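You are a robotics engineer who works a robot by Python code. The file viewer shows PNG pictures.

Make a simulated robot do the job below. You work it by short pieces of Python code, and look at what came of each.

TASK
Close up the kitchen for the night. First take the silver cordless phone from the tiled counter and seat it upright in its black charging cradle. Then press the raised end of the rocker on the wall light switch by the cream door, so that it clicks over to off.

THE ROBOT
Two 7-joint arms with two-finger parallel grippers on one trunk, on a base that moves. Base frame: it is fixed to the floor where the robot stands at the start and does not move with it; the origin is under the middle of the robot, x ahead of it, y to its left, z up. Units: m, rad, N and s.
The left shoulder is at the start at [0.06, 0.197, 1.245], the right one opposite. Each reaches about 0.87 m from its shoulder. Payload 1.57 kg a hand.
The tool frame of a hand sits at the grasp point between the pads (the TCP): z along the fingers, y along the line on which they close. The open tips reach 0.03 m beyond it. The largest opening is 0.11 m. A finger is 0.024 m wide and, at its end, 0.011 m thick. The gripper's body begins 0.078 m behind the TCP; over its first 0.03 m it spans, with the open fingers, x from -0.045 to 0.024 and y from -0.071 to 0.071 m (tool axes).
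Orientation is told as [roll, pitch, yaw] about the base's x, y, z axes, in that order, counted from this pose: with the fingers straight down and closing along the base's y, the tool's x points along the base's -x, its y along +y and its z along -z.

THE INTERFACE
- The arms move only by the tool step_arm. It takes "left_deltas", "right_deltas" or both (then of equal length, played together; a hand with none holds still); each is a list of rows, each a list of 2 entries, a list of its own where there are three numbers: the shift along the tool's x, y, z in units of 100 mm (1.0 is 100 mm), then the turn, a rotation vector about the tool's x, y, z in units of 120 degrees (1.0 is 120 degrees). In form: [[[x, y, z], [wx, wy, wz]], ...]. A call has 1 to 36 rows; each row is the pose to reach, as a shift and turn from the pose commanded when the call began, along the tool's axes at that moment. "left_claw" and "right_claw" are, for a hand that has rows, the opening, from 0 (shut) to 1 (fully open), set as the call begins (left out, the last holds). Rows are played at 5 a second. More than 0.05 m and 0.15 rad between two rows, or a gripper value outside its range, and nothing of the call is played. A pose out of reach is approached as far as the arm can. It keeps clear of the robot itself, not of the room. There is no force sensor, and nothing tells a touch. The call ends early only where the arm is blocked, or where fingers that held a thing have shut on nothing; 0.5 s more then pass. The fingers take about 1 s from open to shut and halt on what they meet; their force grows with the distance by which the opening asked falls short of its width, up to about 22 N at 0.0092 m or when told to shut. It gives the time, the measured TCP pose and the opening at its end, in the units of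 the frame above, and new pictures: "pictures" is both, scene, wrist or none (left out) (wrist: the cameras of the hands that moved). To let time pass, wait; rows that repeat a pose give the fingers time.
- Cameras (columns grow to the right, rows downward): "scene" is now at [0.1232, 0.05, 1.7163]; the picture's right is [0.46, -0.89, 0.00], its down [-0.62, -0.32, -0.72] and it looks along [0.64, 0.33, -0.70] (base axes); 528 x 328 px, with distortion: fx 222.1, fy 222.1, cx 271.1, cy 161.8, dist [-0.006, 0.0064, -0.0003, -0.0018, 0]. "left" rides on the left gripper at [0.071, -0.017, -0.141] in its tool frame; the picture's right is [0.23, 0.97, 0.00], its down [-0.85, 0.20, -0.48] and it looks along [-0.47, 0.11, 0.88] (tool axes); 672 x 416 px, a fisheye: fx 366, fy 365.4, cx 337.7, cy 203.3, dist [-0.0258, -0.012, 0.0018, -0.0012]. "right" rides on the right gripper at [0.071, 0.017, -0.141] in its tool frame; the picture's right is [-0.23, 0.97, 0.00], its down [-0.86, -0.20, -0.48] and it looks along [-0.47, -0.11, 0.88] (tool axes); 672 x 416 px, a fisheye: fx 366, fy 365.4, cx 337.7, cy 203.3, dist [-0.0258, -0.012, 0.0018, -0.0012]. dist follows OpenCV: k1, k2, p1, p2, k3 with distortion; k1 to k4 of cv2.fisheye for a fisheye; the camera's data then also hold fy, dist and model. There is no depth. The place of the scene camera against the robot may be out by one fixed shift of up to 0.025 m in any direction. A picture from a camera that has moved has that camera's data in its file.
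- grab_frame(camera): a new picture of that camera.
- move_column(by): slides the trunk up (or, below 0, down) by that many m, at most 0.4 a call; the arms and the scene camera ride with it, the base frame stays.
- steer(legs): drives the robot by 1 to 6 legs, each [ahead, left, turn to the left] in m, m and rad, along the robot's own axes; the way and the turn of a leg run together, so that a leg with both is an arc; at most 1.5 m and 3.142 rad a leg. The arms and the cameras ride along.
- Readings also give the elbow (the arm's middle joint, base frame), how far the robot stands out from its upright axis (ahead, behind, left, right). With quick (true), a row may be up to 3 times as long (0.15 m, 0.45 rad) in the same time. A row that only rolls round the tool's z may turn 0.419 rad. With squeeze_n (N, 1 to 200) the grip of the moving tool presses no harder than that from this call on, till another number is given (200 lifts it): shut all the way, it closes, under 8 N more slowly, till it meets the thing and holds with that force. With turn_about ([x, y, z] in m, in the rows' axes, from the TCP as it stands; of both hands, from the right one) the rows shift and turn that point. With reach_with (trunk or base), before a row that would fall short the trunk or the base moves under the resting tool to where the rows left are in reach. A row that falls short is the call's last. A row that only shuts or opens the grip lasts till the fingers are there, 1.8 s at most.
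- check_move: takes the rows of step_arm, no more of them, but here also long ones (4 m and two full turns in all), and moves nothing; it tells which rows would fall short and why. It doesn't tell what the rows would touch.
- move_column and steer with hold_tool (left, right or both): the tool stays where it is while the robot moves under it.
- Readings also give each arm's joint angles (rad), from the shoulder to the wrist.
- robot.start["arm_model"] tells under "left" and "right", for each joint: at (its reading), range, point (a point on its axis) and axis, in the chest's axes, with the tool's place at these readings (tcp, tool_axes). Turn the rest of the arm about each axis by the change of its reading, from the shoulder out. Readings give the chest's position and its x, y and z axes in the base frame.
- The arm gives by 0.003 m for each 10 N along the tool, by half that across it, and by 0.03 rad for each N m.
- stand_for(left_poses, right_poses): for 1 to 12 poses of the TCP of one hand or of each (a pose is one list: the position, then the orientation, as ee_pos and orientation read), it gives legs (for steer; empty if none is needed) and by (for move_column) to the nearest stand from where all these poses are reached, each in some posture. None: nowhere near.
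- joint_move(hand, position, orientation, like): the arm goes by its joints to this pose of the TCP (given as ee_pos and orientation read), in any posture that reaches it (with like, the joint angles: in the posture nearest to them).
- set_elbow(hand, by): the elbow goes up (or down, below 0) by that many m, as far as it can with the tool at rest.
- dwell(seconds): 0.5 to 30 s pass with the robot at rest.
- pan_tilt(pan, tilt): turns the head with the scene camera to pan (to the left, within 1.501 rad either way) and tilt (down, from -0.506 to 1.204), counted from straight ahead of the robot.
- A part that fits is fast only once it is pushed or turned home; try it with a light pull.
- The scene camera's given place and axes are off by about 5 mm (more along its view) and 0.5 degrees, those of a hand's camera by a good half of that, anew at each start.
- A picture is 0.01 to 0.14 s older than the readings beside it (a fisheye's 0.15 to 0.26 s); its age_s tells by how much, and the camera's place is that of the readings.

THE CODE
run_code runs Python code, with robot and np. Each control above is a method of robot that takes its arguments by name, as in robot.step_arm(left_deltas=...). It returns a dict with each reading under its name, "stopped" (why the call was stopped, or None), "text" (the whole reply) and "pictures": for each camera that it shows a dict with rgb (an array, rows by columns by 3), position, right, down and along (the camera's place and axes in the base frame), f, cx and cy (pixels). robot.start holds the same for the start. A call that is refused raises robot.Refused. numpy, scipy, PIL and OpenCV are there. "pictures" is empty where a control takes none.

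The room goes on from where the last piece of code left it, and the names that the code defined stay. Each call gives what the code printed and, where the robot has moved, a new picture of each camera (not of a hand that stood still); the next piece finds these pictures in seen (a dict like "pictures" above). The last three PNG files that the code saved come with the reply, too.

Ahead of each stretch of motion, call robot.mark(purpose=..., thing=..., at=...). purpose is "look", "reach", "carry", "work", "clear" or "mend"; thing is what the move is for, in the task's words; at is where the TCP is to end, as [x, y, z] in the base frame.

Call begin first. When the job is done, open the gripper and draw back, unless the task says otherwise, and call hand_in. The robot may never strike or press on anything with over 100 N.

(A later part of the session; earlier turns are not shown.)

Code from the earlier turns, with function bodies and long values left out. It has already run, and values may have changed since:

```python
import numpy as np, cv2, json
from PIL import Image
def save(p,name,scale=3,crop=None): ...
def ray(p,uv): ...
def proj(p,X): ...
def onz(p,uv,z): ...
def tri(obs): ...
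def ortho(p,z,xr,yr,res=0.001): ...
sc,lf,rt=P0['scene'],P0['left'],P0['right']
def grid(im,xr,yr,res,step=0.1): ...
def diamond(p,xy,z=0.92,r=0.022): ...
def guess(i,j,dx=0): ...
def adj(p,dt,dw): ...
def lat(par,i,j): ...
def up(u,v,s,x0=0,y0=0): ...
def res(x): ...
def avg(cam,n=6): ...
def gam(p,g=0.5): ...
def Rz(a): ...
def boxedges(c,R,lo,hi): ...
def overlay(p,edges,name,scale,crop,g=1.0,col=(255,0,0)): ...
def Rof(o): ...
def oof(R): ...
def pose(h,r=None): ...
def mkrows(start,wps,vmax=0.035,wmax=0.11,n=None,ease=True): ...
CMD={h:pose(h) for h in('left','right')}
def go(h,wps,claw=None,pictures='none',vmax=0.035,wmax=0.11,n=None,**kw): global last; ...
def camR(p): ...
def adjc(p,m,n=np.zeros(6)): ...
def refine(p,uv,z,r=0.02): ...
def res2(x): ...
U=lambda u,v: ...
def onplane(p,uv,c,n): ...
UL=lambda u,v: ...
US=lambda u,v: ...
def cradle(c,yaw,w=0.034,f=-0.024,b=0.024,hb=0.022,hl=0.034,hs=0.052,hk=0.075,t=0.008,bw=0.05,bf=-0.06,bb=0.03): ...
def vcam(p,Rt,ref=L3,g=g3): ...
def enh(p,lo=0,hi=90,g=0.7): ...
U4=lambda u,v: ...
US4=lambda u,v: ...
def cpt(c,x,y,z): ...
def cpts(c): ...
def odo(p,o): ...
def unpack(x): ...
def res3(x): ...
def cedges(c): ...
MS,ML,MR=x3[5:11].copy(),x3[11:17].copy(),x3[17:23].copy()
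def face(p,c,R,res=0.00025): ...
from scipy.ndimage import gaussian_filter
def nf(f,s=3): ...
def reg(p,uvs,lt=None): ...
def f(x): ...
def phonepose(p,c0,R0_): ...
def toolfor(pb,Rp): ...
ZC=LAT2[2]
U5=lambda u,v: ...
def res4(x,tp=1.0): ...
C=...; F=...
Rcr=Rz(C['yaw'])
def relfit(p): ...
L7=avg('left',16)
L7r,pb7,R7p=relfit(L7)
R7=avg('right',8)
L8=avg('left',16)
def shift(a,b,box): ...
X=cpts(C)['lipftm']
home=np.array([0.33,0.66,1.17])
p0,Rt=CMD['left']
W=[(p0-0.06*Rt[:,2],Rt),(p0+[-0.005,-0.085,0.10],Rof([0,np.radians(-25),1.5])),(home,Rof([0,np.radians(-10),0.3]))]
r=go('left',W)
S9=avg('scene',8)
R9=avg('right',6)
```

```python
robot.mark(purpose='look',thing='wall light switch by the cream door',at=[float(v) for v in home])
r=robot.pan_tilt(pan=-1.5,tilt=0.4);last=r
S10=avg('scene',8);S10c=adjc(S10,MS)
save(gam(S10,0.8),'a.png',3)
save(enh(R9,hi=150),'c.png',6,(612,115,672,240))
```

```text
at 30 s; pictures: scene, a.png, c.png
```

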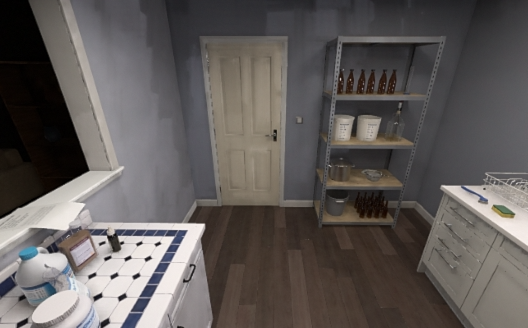

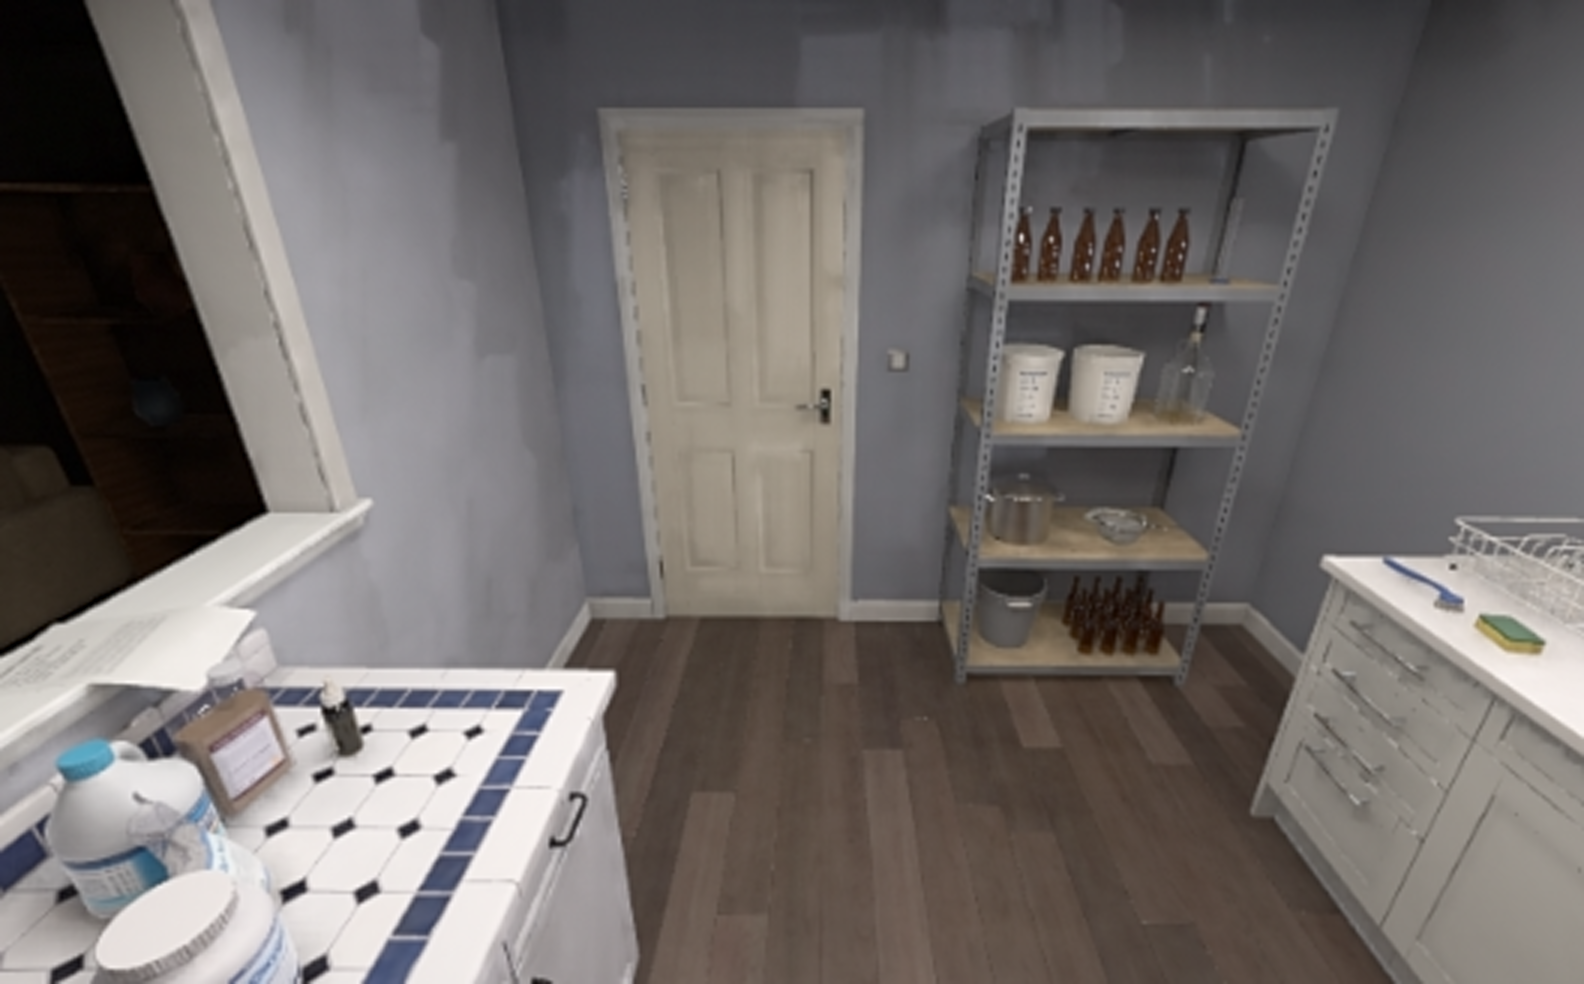

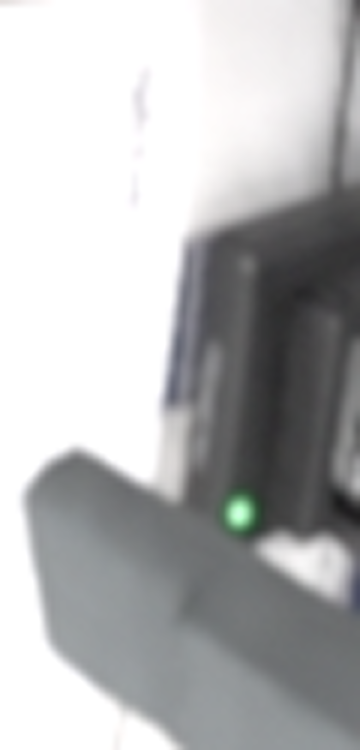

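```python
pts={}
for n,uv in dict(wl=(592,618),doorl=(652,618),doorr=(848,620),wr=(938,621),wr2=(1243,624),shelf_fl=(960,685),shelf_fr=(1182,686),cab=(1255,815),cab2=(1390,984),cnt=(638,965)).items():
    pts[n]=onz(S10c,up(*uv,3),0);print(n,pts[n])
print('counter corner',onz(S10c,up(616,674,3),ZC))
nw=Rz(0.067)[:,1]
SW=onplane(S10c,up(898,360,3),pts['wr']-0.01*nw,nw);print('switch',SW)
save(S10,'a.png',24,(284,105,314,135))
```

```text
wl [ 1.2402 -2.2032  0.    ]
doorl [ 0.9663 -2.2262  0.    ]
doorr [ 0.069 -2.285  0.   ]
wr [-0.3414 -2.3108  0.    ]
wr2 [-1.726  -2.4001  0.    ]
shelf_fl [-0.3894 -1.8721  0.    ]
shelf_fr [-1.2669 -1.9371  0.    ]
cab [-1.2364 -1.3275 -0.    ]
cab2 [-1.3062 -0.8467 -0.    ]
cnt [ 0.5373 -0.7383  0.    ]
counter corner [ 0.4812 -0.7205  0.9134]
switch [-0.0992 -2.3045  1.1946]
at 30 s; pictures: a.png
```

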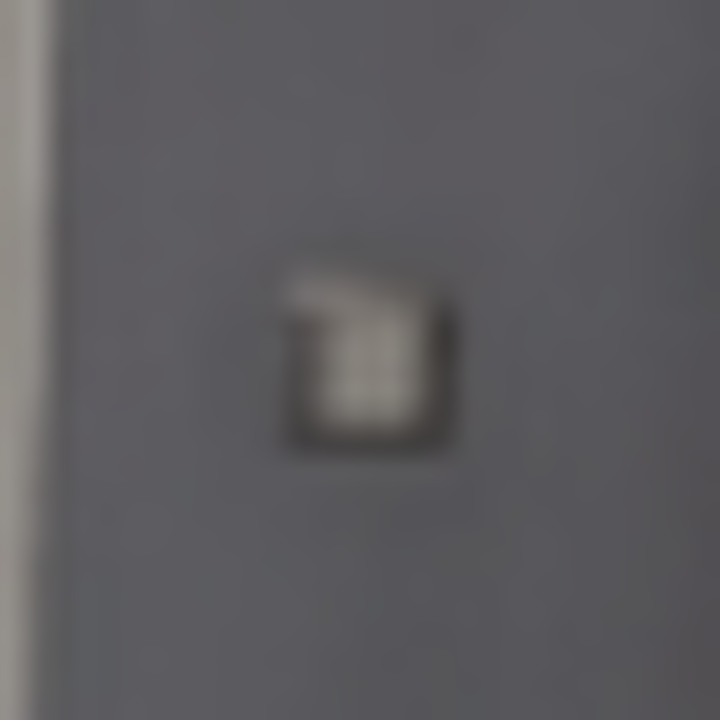

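```python
rt0=adjc(rt,MR)
for uv in [(262,53),(395,22),(325,35),(225,3)]: print(onz(rt0,uv,0.05),onz(rt0,uv,0.25))
tw=Rz(0.067)[:,0]
goal=(SW+0.14*tw+0.73*nw)[:2];hd=0.067-np.pi/2
cur=np.array(last['robot x, y, heading'])
def leg(cur,tgt):
    th=tgt[2]-cur[2];d=Rz(-cur[2])[:2,:2]@(np.array(tgt[:2])-cur[:2])
    if abs(th)>1e-6:
        M=np.array([[np.sin(th),-(1-np.cos(th))],[1-np.cos(th),np.sin(th)]])/th;d=np.linalg.solve(M,d)
    return [float(d[0]),float(d[1]),float(th)]
m1=np.array([-0.17,0.0,hd]);g_=np.r_[goal,hd];m2=(m1+g_)/2
legs=[leg(cur,m1),leg(m1,m2),leg(m2,g_)];print(goal,legs)
v=legs[0];p=cur[:2].copy()
for i in range(20):
    th=cur[2]+v[2]*(i+.5)/20;p=p+Rz(th)[:2,:2]@v[:2]/20
    if i%2: print(np.round(p,3),round(th,2),'to counter',round(float((np.array([0.40,0.45])-p)@tw[:2]),3),'square reach',round(0.29*(abs(np.cos(th-0.067))+abs(np.sin(th-0.067))),3))
```

```text
[ 0.2788 -0.2318  0.05  ] [ 0.273  -0.1886  0.25  ]
[0.2758 0.2325 0.05  ] [0.2704 0.2021 0.25  ]
[ 0.2732 -0.008   0.05  ] [ 0.2682 -0.0003  0.25  ]
[ 0.0624 -0.3111  0.05  ] [ 0.0908 -0.2554  0.25  ]
[-0.0084 -1.5668] [[0.182918644001979, -0.4398679936452366, -1.5107963267948965], [0.7870545768648929, 0.028192771706581764, 0.0], [0.7870545768648929, 0.028192771706581778, 0.0]]
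[-0.005  0.36 ] -0.11 to counter 0.41 square reach 0.336
[0.003 0.314] -0.26 to counter 0.405 square reach 0.367
[0.005 0.266] -0.41 to counter 0.407 square reach 0.391
[-0.001  0.219] -0.56 to counter 0.416 square reach 0.405
[-0.015  0.173] -0.71 to counter 0.432 square reach 0.41
[-0.034  0.13 ] -0.86 to counter 0.455 square reach 0.406
[-0.061  0.09 ] -1.01 to counter 0.484 square reach 0.392
[-0.092  0.054] -1.16 to counter 0.518 square reach 0.37
[-0.129  0.024] -1.31 to counter 0.556 square reach 0.339
[-0.17 -0.  ] -1.47 to counter 0.599 square reach 0.301
at 30 s; pictures: none, as the robot has not moved
```

```python
m1=np.array([-0.27,0.20,hd]);m2=(m1+g_)/2
legs=[leg(cur,m1),leg(m1,m2),leg(m2,g_)];print(legs)
robot.mark(purpose='reach',thing='rocker on the wall light switch',at=[float(v) for v in SW+0.045*nw])
robot.pan_tilt(pan=-0.2,tilt=0.65)
r=robot.steer(legs=legs);last=r;print(r['text'])
S11=avg('scene',16);S11c=adjc(S11,MS)
save(gam(S11,0.8),'a.png',3)
uv=proj(S11c,SW)[0].astype(int);print(uv)
save(S11,'b.png',14,(uv[0]-35,uv[1]-35,uv[0]+35,uv[1]+35))
```

```text
[[-0.04777493994284664, -0.3533631928138542, -1.5107963267948965], [0.8901777050194932, 0.07138560027348516, 0.0], [0.8901777050194931, 0.07138560027348517, 0.0]]
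t: 45.1
left_ee_pos: [0.2456, -1.9272, 1.1713]
left_orientation: [0.001, -0.178, -1.21]
left_width: 0.0826
left_joint angles: [-0.55, -0.223, -0.639, 2.34, -0.236, 0.817, 0.361]
left_elbow: [0.211, -1.6105, 1.5536]
right_ee_pos: [0.0131, -1.8955, 1.1715]
right_orientation: [-0.002, 0.002, -1.512]
right_width: 0.11
right_joint angles: [-0.627, 0.059, 0.096, 2.084, -0.007, 1.0, 0.726]
right_elbow: [-0.1841, -1.6967, 1.555]
trunk travel left (down, up): [-0.74, 0.25]
robot x, y, heading: [-0.0282, -1.5866, -1.522]
stands out: [0.39, 0.324, 0.311, 0.291]
chest position: [-0.0263, -1.5893, 1.2442]
chest axes: [[0.0575, -0.9983, -0.0017], [0.9983, 0.0575, -0.0008], [0.0009, -0.0017, 1.0]]
head pan, tilt: [-0.202, 0.651]
cut short: leg 1
[265 179]
at 45 s; pictures: scene, right, left, a.png, b.png
```

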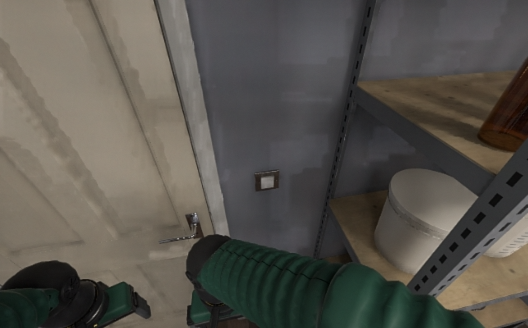

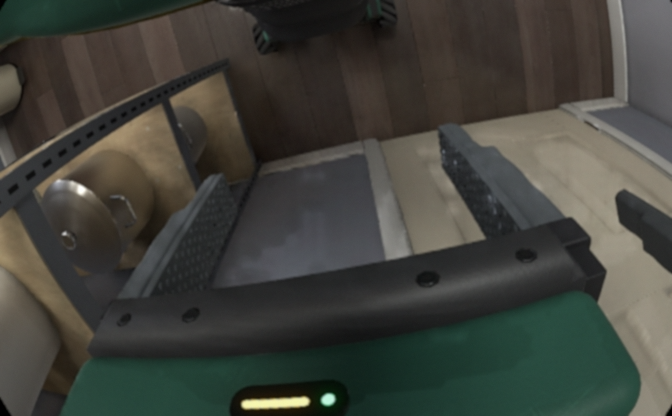

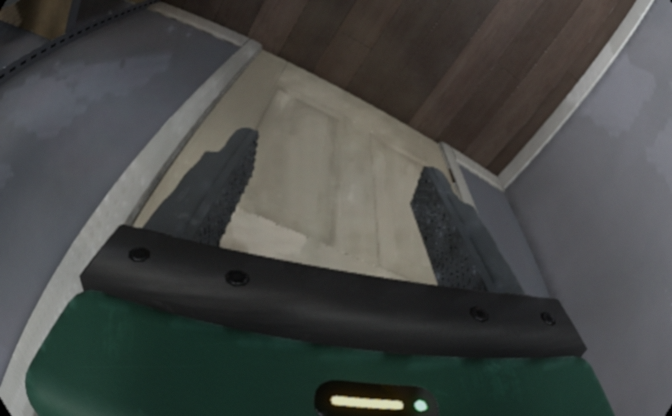

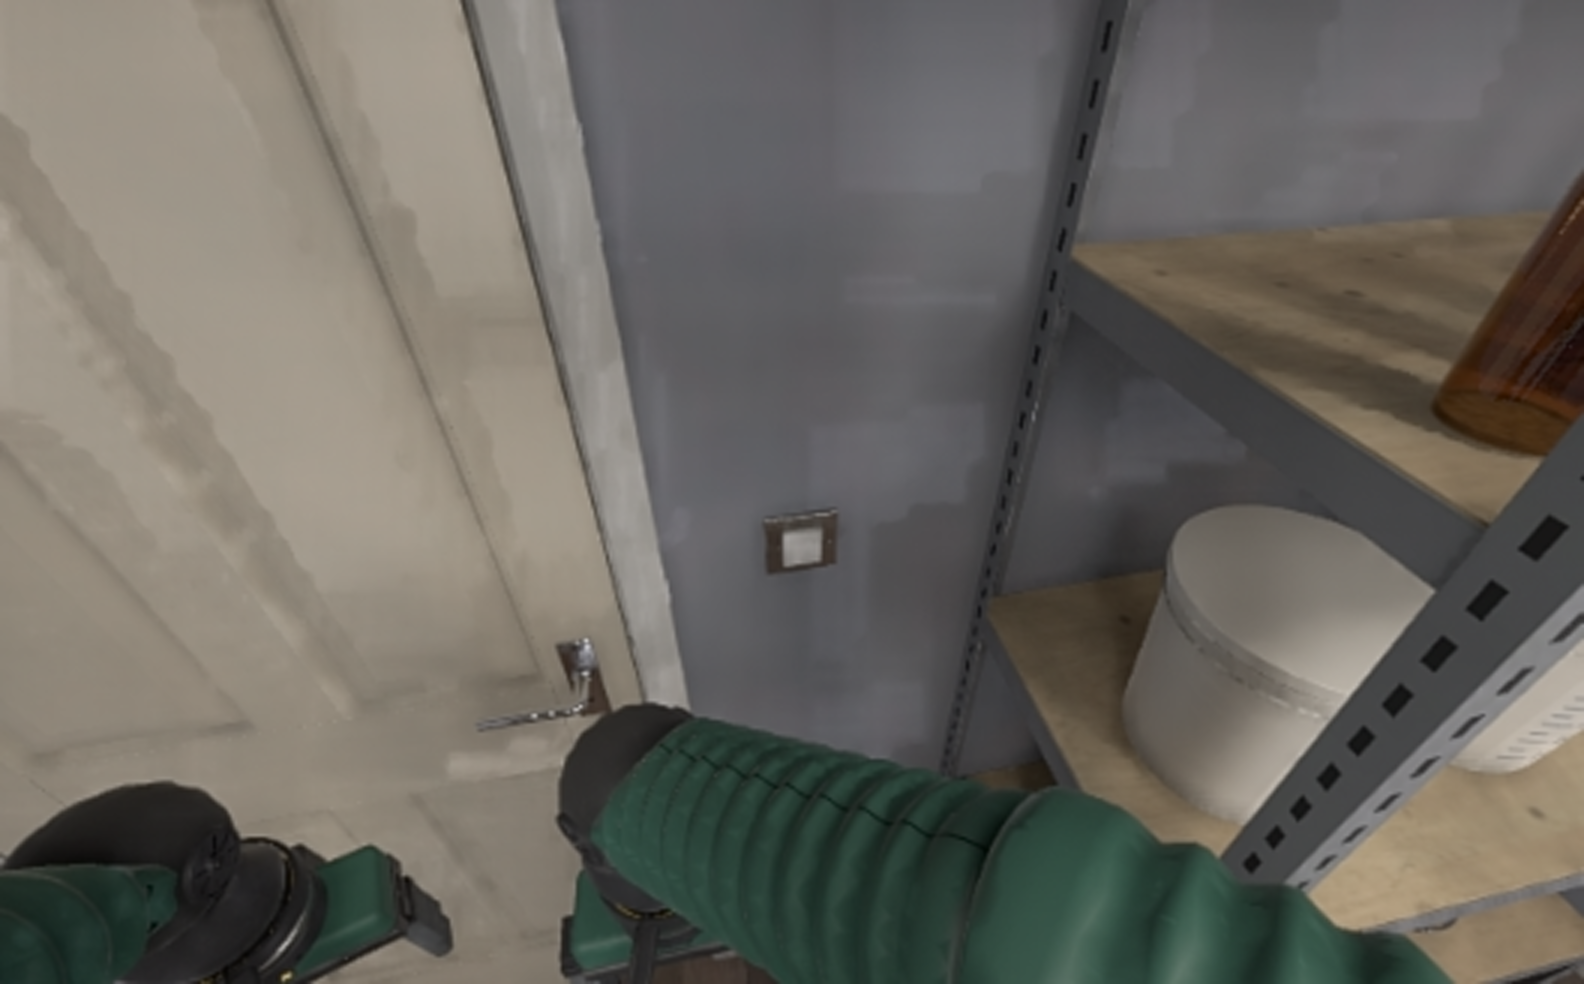

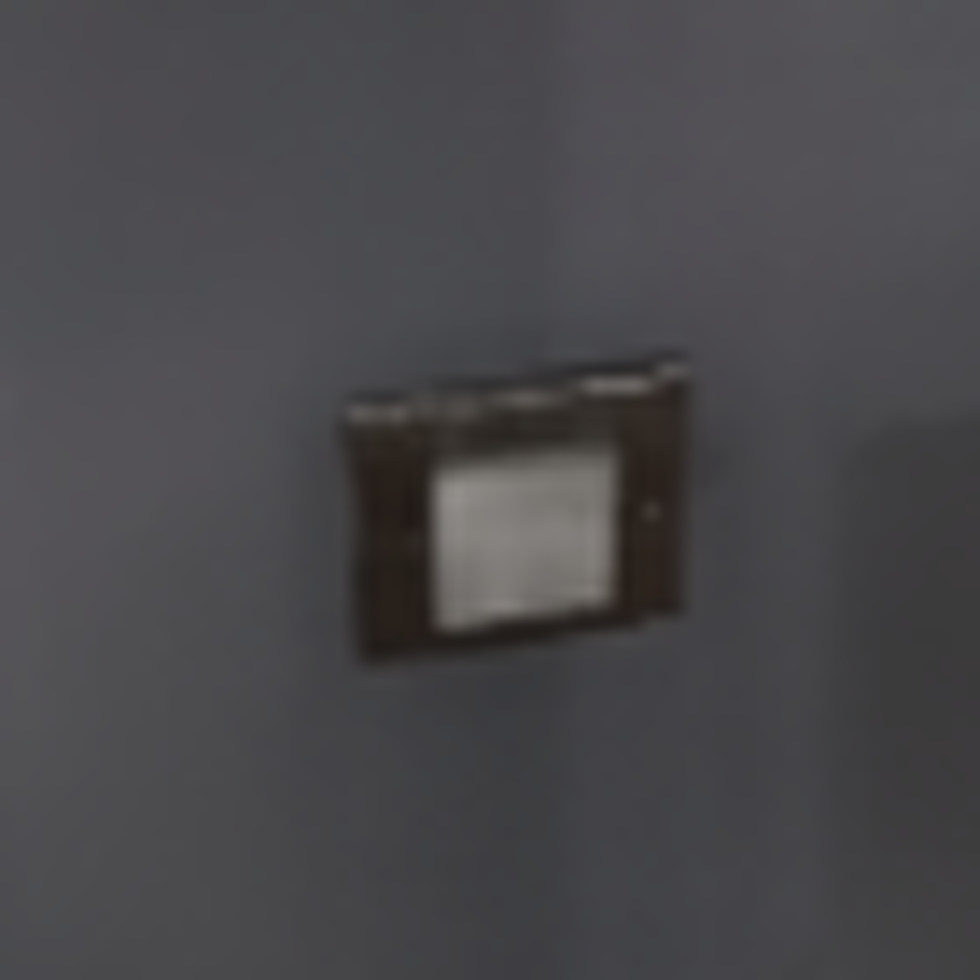

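```python
print(r['stopped'],{k:v for k,v in r.items() if 'cut' in k})
UB=lambda u,v:up(u,v,14,uv[0]-35,uv[1]-35)
cs11=[UB(342,412),UB(692,368),UB(686,613),UB(358,665)]
rk11=[UB(433,465),UB(620,444),UB(613,606),UB(436,634)]
print(tri([(S10c,up(372,368,24,284,105)),(S11c,np.mean(cs11,0))]))
R11=avg('right',8);L11=avg('left',8);R11c=adjc(R11,MR);L11c=adjc(L11,ML)
print(onz(R11c,(262,165),0),onz(R11c,(362,140),0),onz(R11c,(378,138),0),onz(R11c,(560,104),0),onz(L11c,(250,37),0),onz(L11c,(447,141),0))
SW=tri([(S10c,up(372,368,24,284,105)),(S11c,np.mean(cs11,0))])[0]
for c_ in cs11+rk11: print(Rz(-0.067)@(onplane(S11c,c_,SW,nw)-SW))
g11=pose('right')
ES=boxedges(SW,Rz(0.067),(-0.043,-0.008,-0.043),(0.043,0,0.043))+boxedges(SW,Rz(0.067),(-0.023,0,-0.027),(0.023,0.005,0.027))
ims=[]
for d,pit in [((0.06,0.15,-0.01),-55),((0.05,0.12,0.0),-60),((0.0,0.07,0.0),-60),((0.0,0.07,0.025),-60)]:
    ims.append(overlay(vcam(SW+Rz(0.067)@np.array(d),Rof([0,np.radians(pit),hd]),R11,g11),ES,None,1,(0,0,672,416)))
Image.fromarray(np.vstack([np.hstack(ims[:2]),np.hstack(ims[2:])])).save('a.png')
```

```text
None {'cut short': 'leg 1'}
(array([-0.1003, -2.2995,  1.1936]), [array([ 0.1, -0. ]), array([-0.3,  0.1])])
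[-0.3529 -2.3022  0.    ] [ 0.0469 -2.2696  0.    ] [ 0.1078 -2.2713  0.    ] [ 0.9033 -2.2153  0.    ] [ 0.045  -2.2719  0.    ] [ 0.9172 -2.2054  0.    ]
[ 0.0419 -0.      0.0411]
[-0.0446 -0.      0.0403]
[-0.0448 -0.     -0.0427]
[ 0.0418  0.     -0.0442]
[0.0204 0.     0.0203]
[-0.0267 -0.      0.0189]
[-0.0253 -0.     -0.0364]
[ 0.0213 -0.     -0.0372]
at 45 s; pictures: a.png
```

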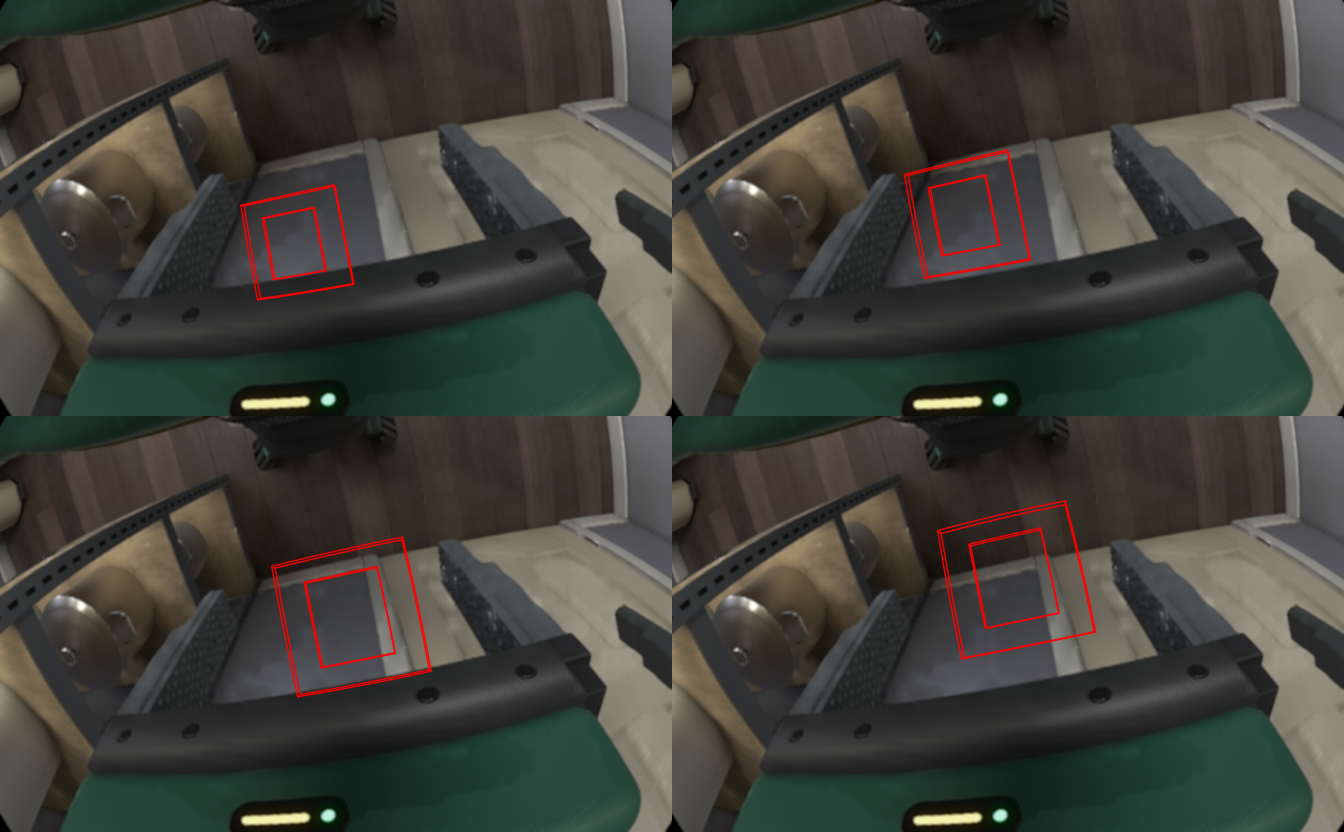

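```python
Rw=Rz(0.067);Rs=Rof([0,np.radians(-60),hd])
CMD['right']=pose('right')
W=[(SW+Rw@np.array([0.045,0.125,-0.005]),Rs)]
print(robot.check_move(right_deltas=mkrows(CMD['right'],W+[(SW+Rw@np.array([0,0.035,-0.01]),Rs)]))['text'])
robot.mark(purpose='reach',thing='rocker on the wall light switch',at=[float(v) for v in SW+Rw@np.array([0,0.05,-0.01])])
r=go('right',W);print(r['text'])
R12=avg('right',16);S12=avg('scene',8);R12c=adjc(R12,MR);S12c=adjc(S12,MS);g12=pose('right')
save(R12,'a.png',7,(220,135,380,295))
```

```text
every row is in reach
t 49.0 stopped None [-0.0657, -2.1696, 1.1883] [0.005, -1.042, -1.512] 0.11 err [-0.0019  0.0022 -0.0003]
t: 49.0
left_ee_pos: [0.2457, -1.9273, 1.1732]
left_orientation: [0.001, -0.178, -1.21]
left_width: 0.0826
left_joint angles: [-0.548, -0.225, -0.637, 2.342, -0.237, 0.817, 0.363]
left_elbow: [0.2118, -1.6073, 1.5532]
right_ee_pos: [-0.0657, -2.1696, 1.1883]
right_orientation: [0.005, -1.042, -1.512]
right_width: 0.11
right_joint angles: [-0.471, 0.267, -0.098, 2.222, -2.402, 0.463, 2.674]
right_elbow: [-0.1656, -1.7574, 1.5348]
right joints allow a turn about the tool's z of: [0.349, -1.745]
trunk travel left (down, up): [-0.74, 0.25]
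robot x, y, heading: [-0.0282, -1.5866, -1.522]
stands out: [0.612, 0.324, 0.311, 0.291]
chest position: [-0.0266, -1.5888, 1.2442]
chest axes: [[0.0575, -0.9983, -0.0013], [0.9983, 0.0575, -0.0006], [0.0007, -0.0012, 1.0]]
head pan, tilt: [-0.202, 0.651]
at 49 s; pictures: scene, right, a.png
```

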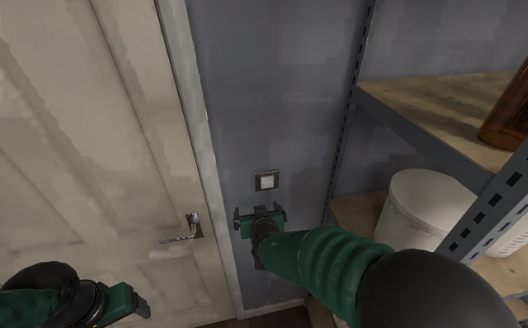

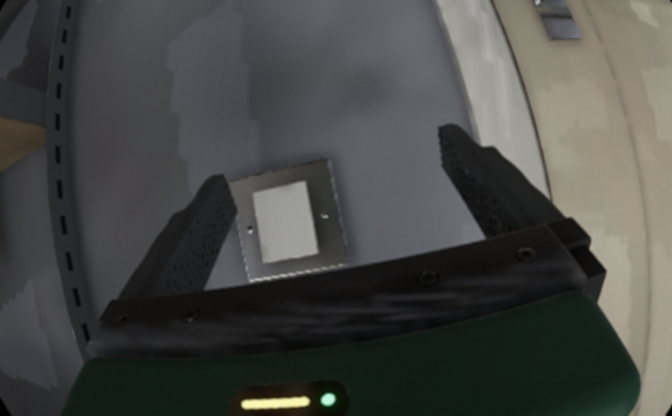

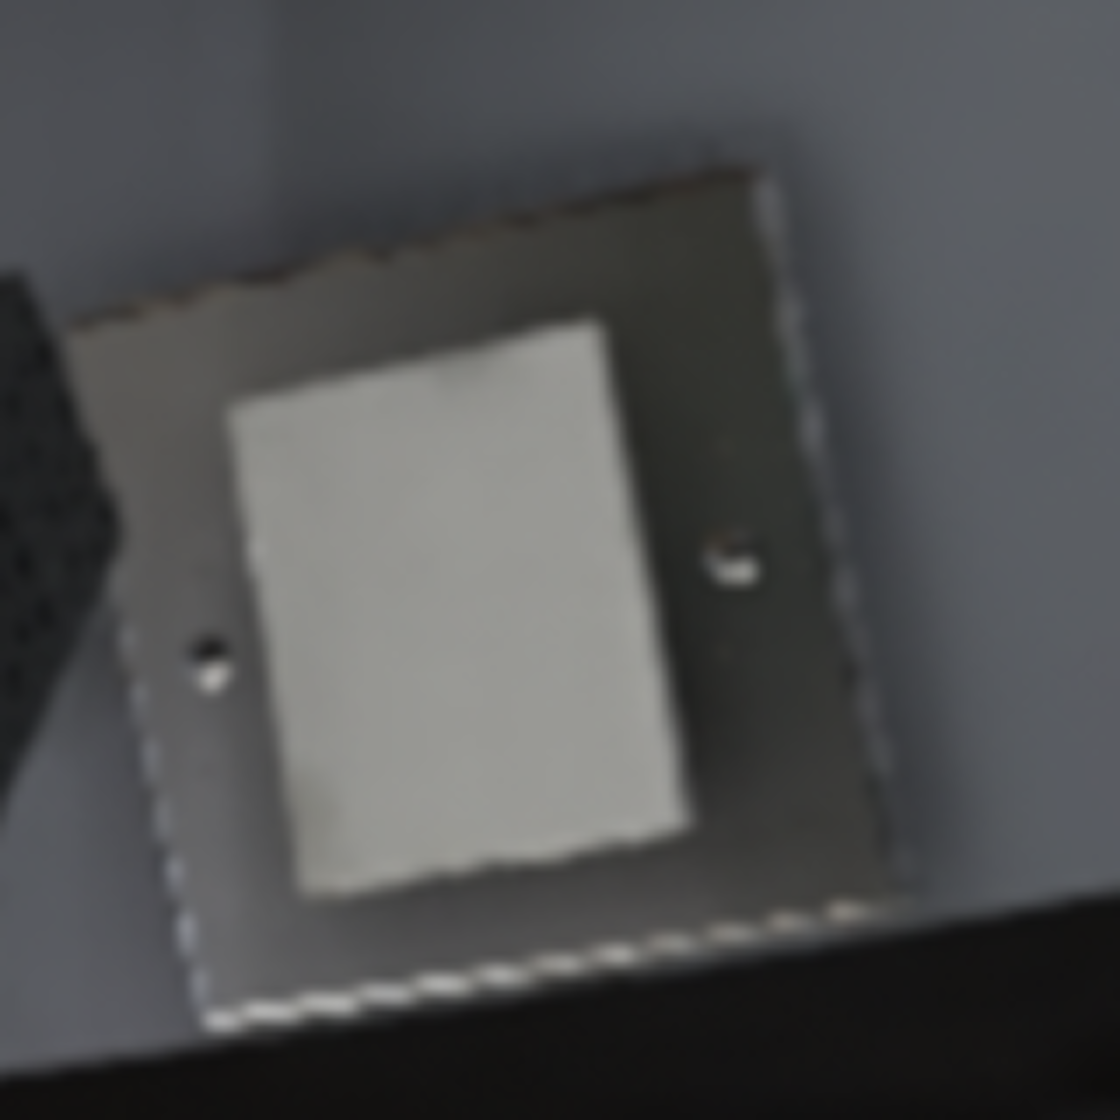

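```python
UR=lambda u,v:up(u,v,7,220,135)
# plate corners: world top-left(+x,+z), top-right, bottom-right, bottom-left
cs12=[UR(908,897),UR(203,1027),UR(62,330),UR(765,165)]
rk12=[UR(694,824),UR(303,901),UR(228,405),UR(602,316)]
PC=[]
for a,b in zip(cs11,cs12):
    X,e=tri([(S11c,a),(R12c,b)]);PC.append(X);print(Rw.T@(X-SW),e)
print('screw',Rw.T@(tri([(S11c,UB(652,511)),(R12c,UR(211,668))])[0]-SW))
for a,b in zip(rk11,rk12):
    X,e=tri([(S11c,a),(R12c,b)]);print('rocker',Rw.T@(X-SW),e)
SW2=np.mean(PC,0);print(SW2,Rw.T@(R12c['position']-SW2),Rw.T@(S11c['position']-SW2))
for b in cs12+rk12+[UR(211,662),UR(733,560)]: print(Rw.T@(onplane(R12c,b,SW2,nw)-SW2))
def wallview(p,c=None,h=0.055,res=0.0002):
    c=SW2 if c is None else c
    a=np.arange(h,-h,-res);Xg,Zg=np.meshgrid(a,a)
    P=c+np.stack([Xg.ravel(),0*Xg.ravel(),Zg.ravel()],1)@Rw.T
    uv=proj(p,P).astype(np.float32).reshape(Xg.shape+(2,))
    return cv2.remap(np.float32(p['rgb']),uv[...,0],uv[...,1],cv2.INTER_CUBIC)
a=wallview(R12c);b=wallview(S11c)
st=lambda im,lo,hi:np.clip((im-lo)/(hi-lo)*255,0,255).astype(np.uint8)
Image.fromarray(np.vstack([np.hstack([st(a,0,200),st(b,0,200)]),np.hstack([st(a,125,170),st(b,105,155)])])).save('a.png')
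```

```text
[0.0374 0.0012 0.0416] [array([ 1.4, -0.1]), array([ 5.8, -1.1])]
[-0.0471  0.005   0.0428] [array([1.1, 0.2]), array([ 4.5, -0.2])]
[-0.0476  0.0049 -0.0401] [array([1.1, 0.3]), array([ 4.8, -0. ])]
[ 0.0378  0.0033 -0.0414] [array([ 1.2, -0.1]), array([ 5.5, -1.1])]
screw [-0.0361  0.009   0.0018]
rocker [0.0171 0.0104 0.0285] [array([1.4, 0. ]), array([ 6.1, -0.9])]
rocker [-0.0279  0.0138  0.0294] [array([1.2, 0.2]), array([ 5.4, -0.4])]
rocker [-0.0264  0.0118 -0.0265] [array([1. , 0.2]), array([ 4.8, -0.2])]
rocker [ 0.0182  0.0109 -0.0275] [array([1.3, 0. ]), array([ 6. , -0.9])]
[-0.1054 -2.2962  1.1943] [0.0687 0.2802 0.0043] [0.1062 0.5679 0.525 ]
[0.0379 0.     0.0406]
[-0.0468 -0.      0.0419]
[-0.0475 -0.     -0.042 ]
[ 0.0383  0.     -0.0422]
[0.016  0.     0.0282]
[-0.0311 -0.      0.0291]
[-0.0284 -0.     -0.0289]
[ 0.017  -0.     -0.0295]
[-0.0363  0.     -0.0001]
[ 0.0262 -0.      0.0002]
at 49 s; pictures: a.png
```

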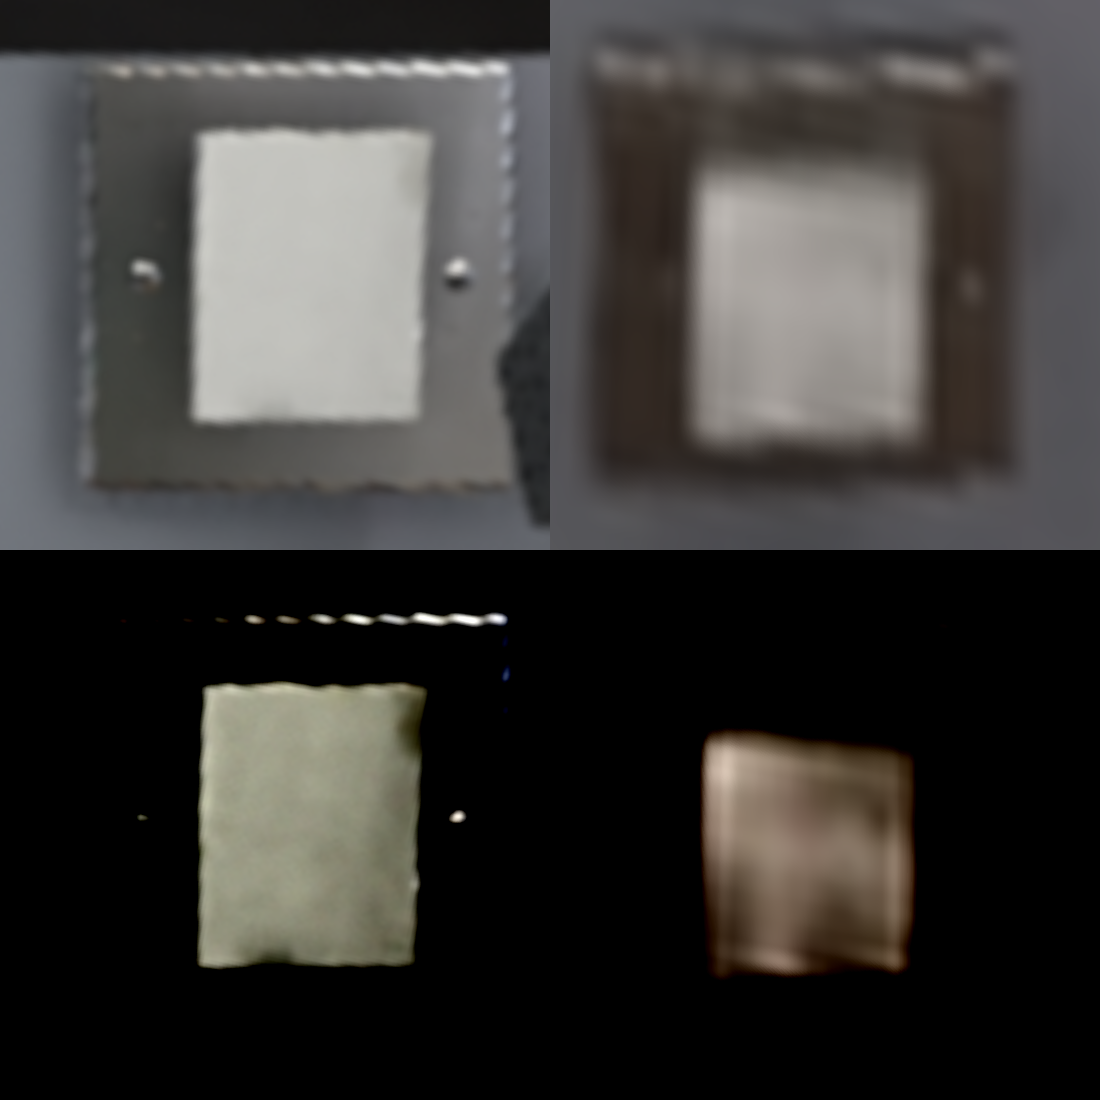

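```python
def rockeredges(p,z0=-0.025,z1=0.025):
    g=wallview(p).mean(2);res=0.0002;h=0.055;out=[]
    gx=np.gradient(gaussian_filter(g,1.5),axis=1)
    for z in np.arange(z0,z1,0.001):
        i=int(round((h-z)/res));row=gx[i]
        o=[z]
        for sl,sg in((slice(170,240),1),(slice(385,445),-1)):
            v=sg*row[sl];k=np.argmax(v);w=np.clip(v-0.5*v[k],0,None);o.append(h-res*(sl.start+(w*np.arange(len(v))).sum()/w.sum()))
        out.append(o)
    out=np.array(out)
    return np.polyfit(out[:,0],out[:,1],1),np.polyfit(out[:,0],out[:,2],1),out
l,rr,o=rockeredges(R12c);print(l,rr)
cam=Rw.T@(R12c['position']-SW2)
print('slope of height with z: from left edge',-l[0]/((cam[0]-l[1])/cam[1]),'from right edge',-rr[0]/((cam[0]-rr[1])/cam[1]),'from width',(l[0]-rr[0])/(l[1]-rr[1])*cam[1])
# check the right camera's aim on its own fingertips
for sy in(1,-1):
    print(proj(R12c,[g12[0]+g12[1]@np.array([sx*0.011,sy*0.055,0.03]) for sx in(1,-1)]))
save(gam(R12,0.7),'a.png',4,(190,110,490,230))
```

```text
[-0.0153  0.0162] [-0.0413 -0.0296]
slope of height with z: from left edge 0.08163978434642138 from right edge 0.11787113973894542 from width 0.15952750377384112
[[432.2853 125.942 ]
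 [437.3717 165.754 ]]
[[222.6413 171.7782]
 [236.4339 207.2966]]
at 49 s; pictures: a.png
```

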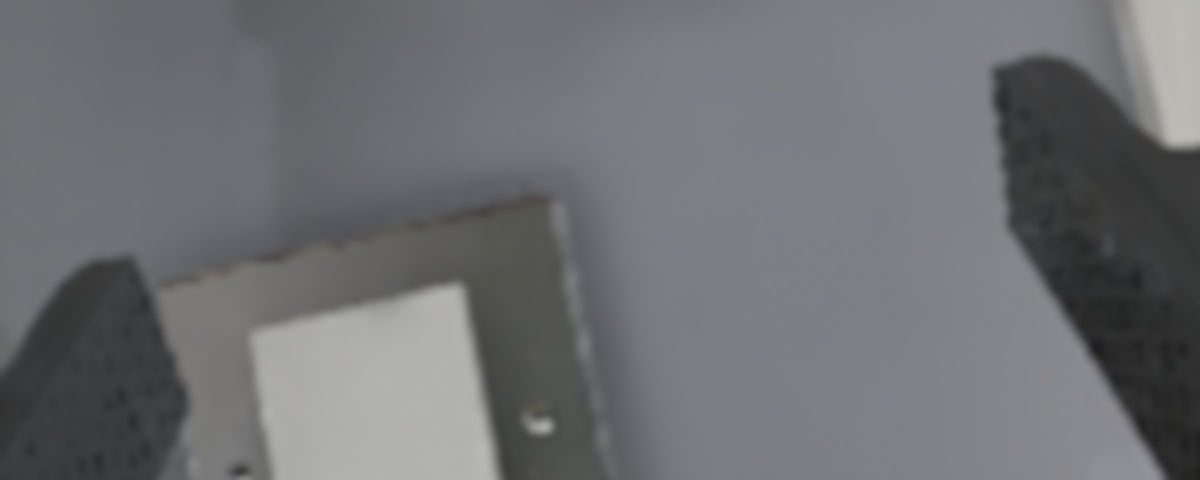

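```python
SW3=SW2+Rw@np.array([-0.005,0,0])
tipoff=Rs@np.array([-0.011,0,0.03]);print(Rw.T@tipoff)
def tcp_at(h): return SW3+Rw@np.array([0,h,0.019])-tipoff
CMD['right']=((CMD['right'][0]+2*pose('right')[0])/3,pose('right')[1])
robot.mark(purpose='reach',thing='raised end of the rocker on the wall light switch',at=[float(v) for v in tcp_at(0.032)])
r=go('right',[(tcp_at(0.032),Rs)],claw=0.0,n=8)
R13=avg('right',16);S13=avg('scene',8);R13c=adjc(R13,MR);S13c=adjc(S13,MS);g13=pose('right')
save(R13,'a.png',6,(260,90,450,280))
save(S13,'b.png',14,(235,155,300,220))
Image.fromarray(np.hstack([st(wallview(R12c),0,200),st(wallview(R13c),0,200)])).save('c.png')
```

```text
[ 0.     -0.0315 -0.0055]
t 51.2 stopped None [-0.116, -2.2335, 1.2196] [-0.008, -1.046, -1.493] 0.0001 err [-0.0014 -0.0003  0.0008]
at 51 s; pictures: scene, right, a.png, b.png, c.png
```

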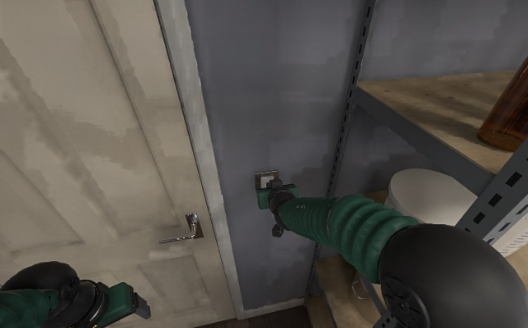

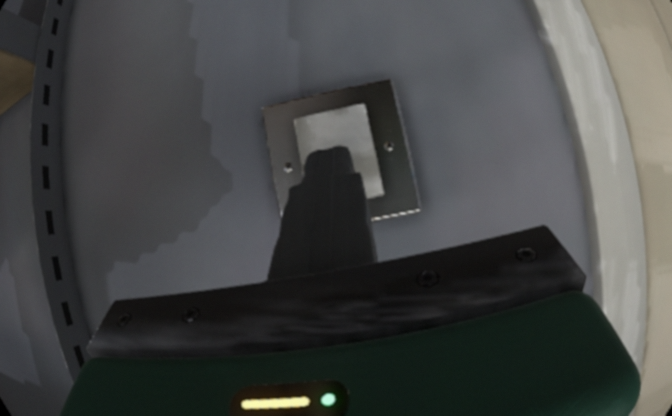

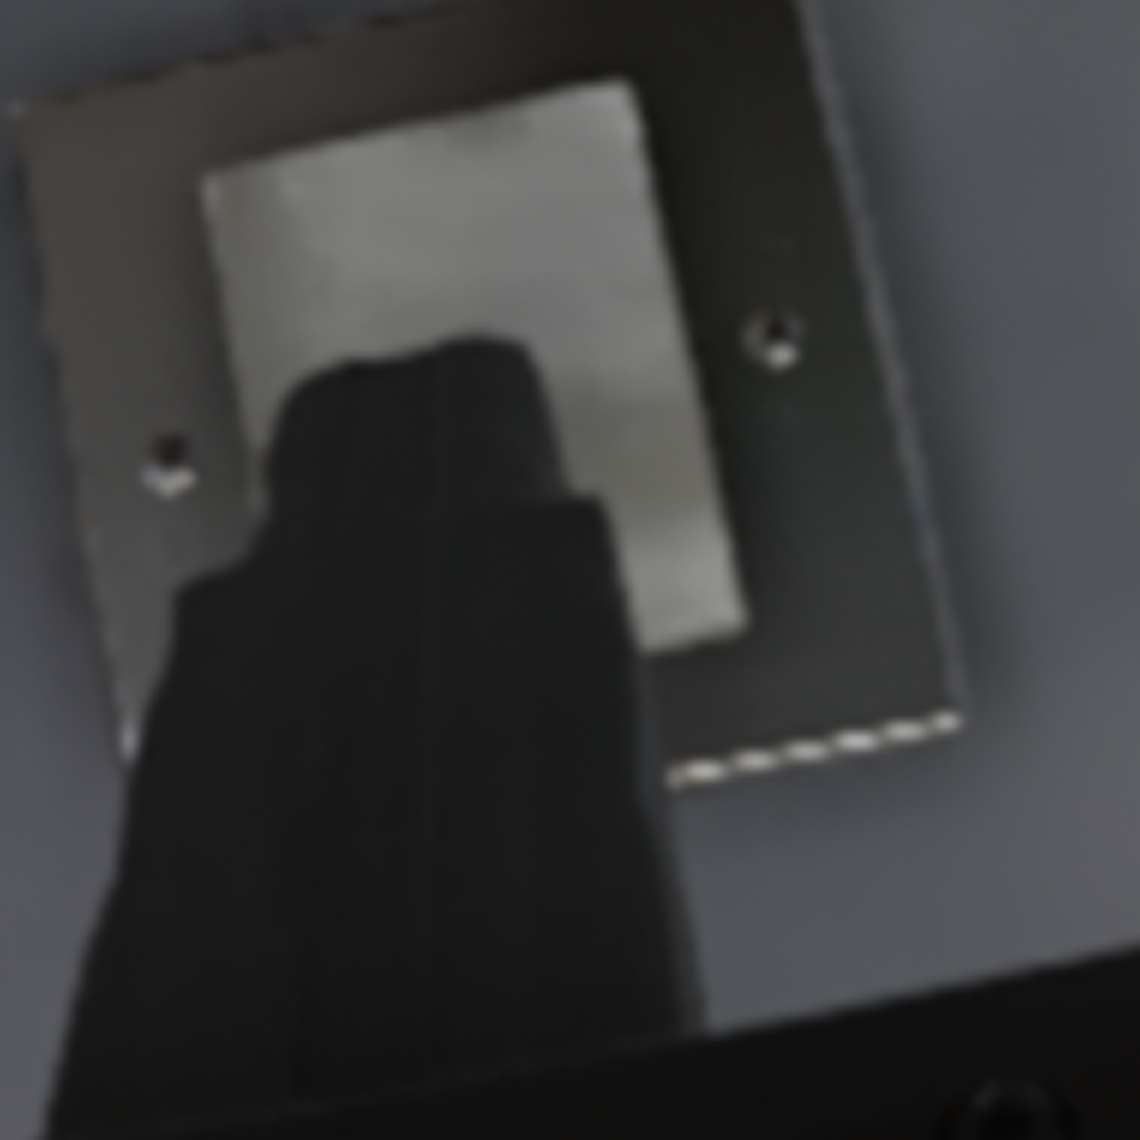

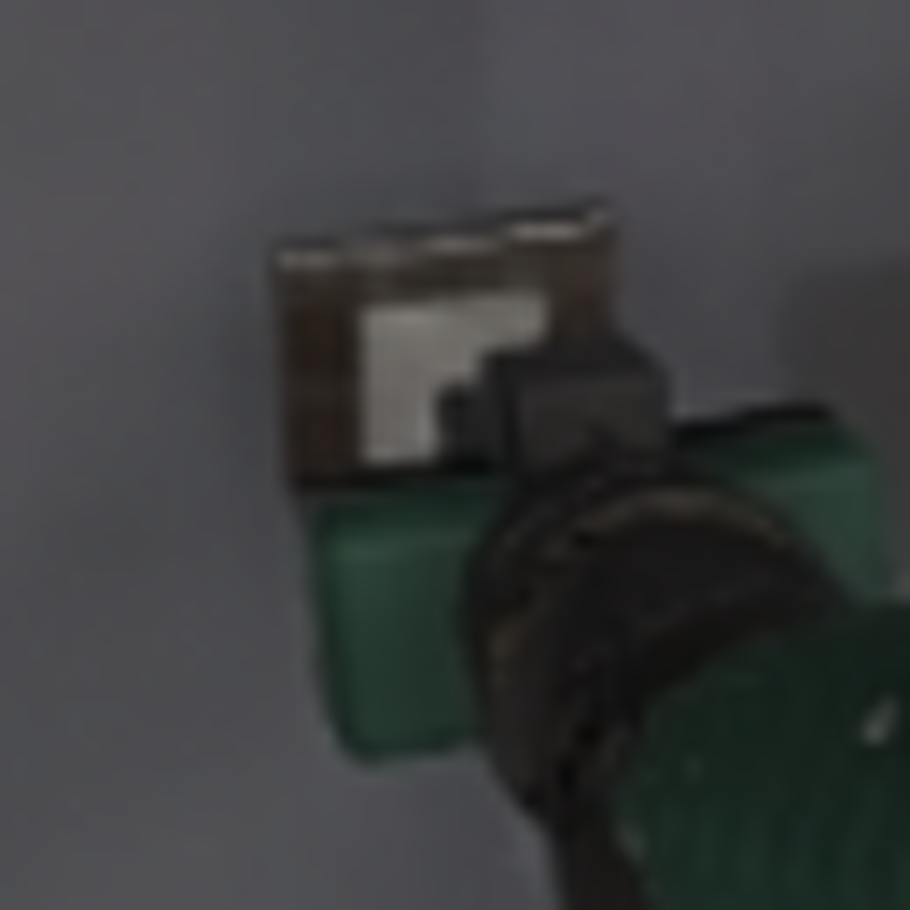

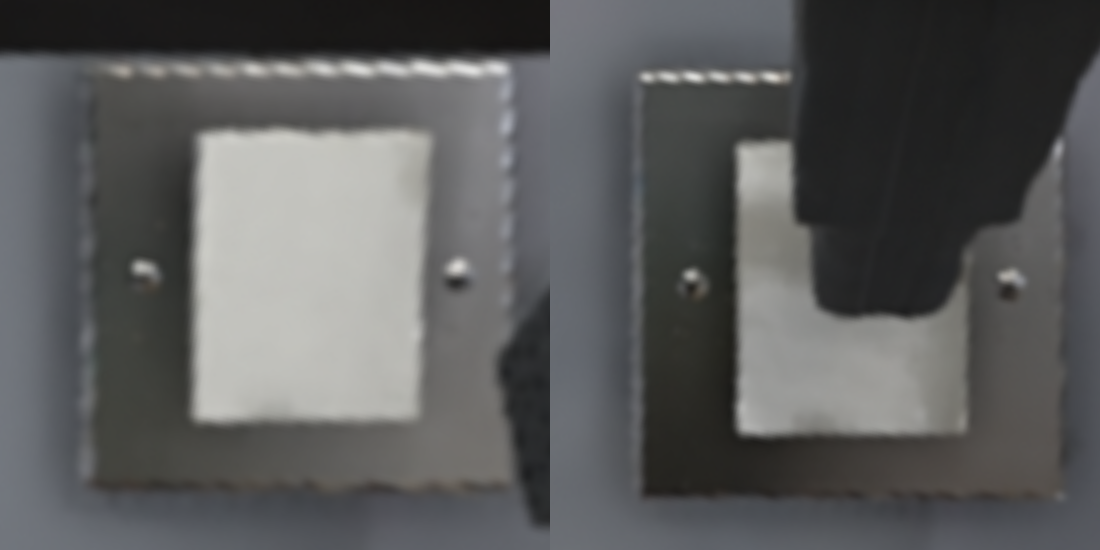

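```python
U13=lambda u,v:up(u,v,6,260,90)
for a,b in [((211,662),(170,466)),((733,560),(774,338))]:
    X,e=tri([(R12c,UR(*a)),(R13c,U13(*b))]);print(Rw.T@(X-SW3),e)
p0,Rt=CMD['right']
tgt=p0+Rw@np.array([0.003,-0.0265,-0.001])
robot.mark(purpose='work',thing='raised end of the rocker on the wall light switch',at=[float(v) for v in tgt])
r=go('right',[(p0+Rw@np.array([0.003,-0.014,-0.001]),Rt),(tgt,Rt)],vmax=0.006)
R14=avg('right',16);S14=avg('scene',8);R14c=adjc(R14,MR);g14=pose('right')
print(S13['rgb'].mean(),S14['rgb'].mean(),R13['rgb'].mean(),R14['rgb'].mean())
save(gam(R14,0.7),'a.png',6,(240,55,430,245))
Image.fromarray(np.hstack([st(wallview(R13c),0,200),st(wallview(R14c),0,200)])).save('c.png')
```

```text
[-0.0305  0.0038 -0.0006] [array([-0.8, -0.5]), array([1. , 0.8])]
[ 0.0315  0.005  -0.0004] [array([-0.7, -0.7]), array([0.9, 0.9])]
t 52.8 stopped None [-0.1089, -2.2559, 1.2192] [-0.007, -1.041, -1.495] 0.0001 err [0.001  0.0036 0.0014]
81.01872791366408 54.21362924211628 65.10478991088122 49.14528297359108
at 53 s; pictures: scene, right, a.png, c.png
```

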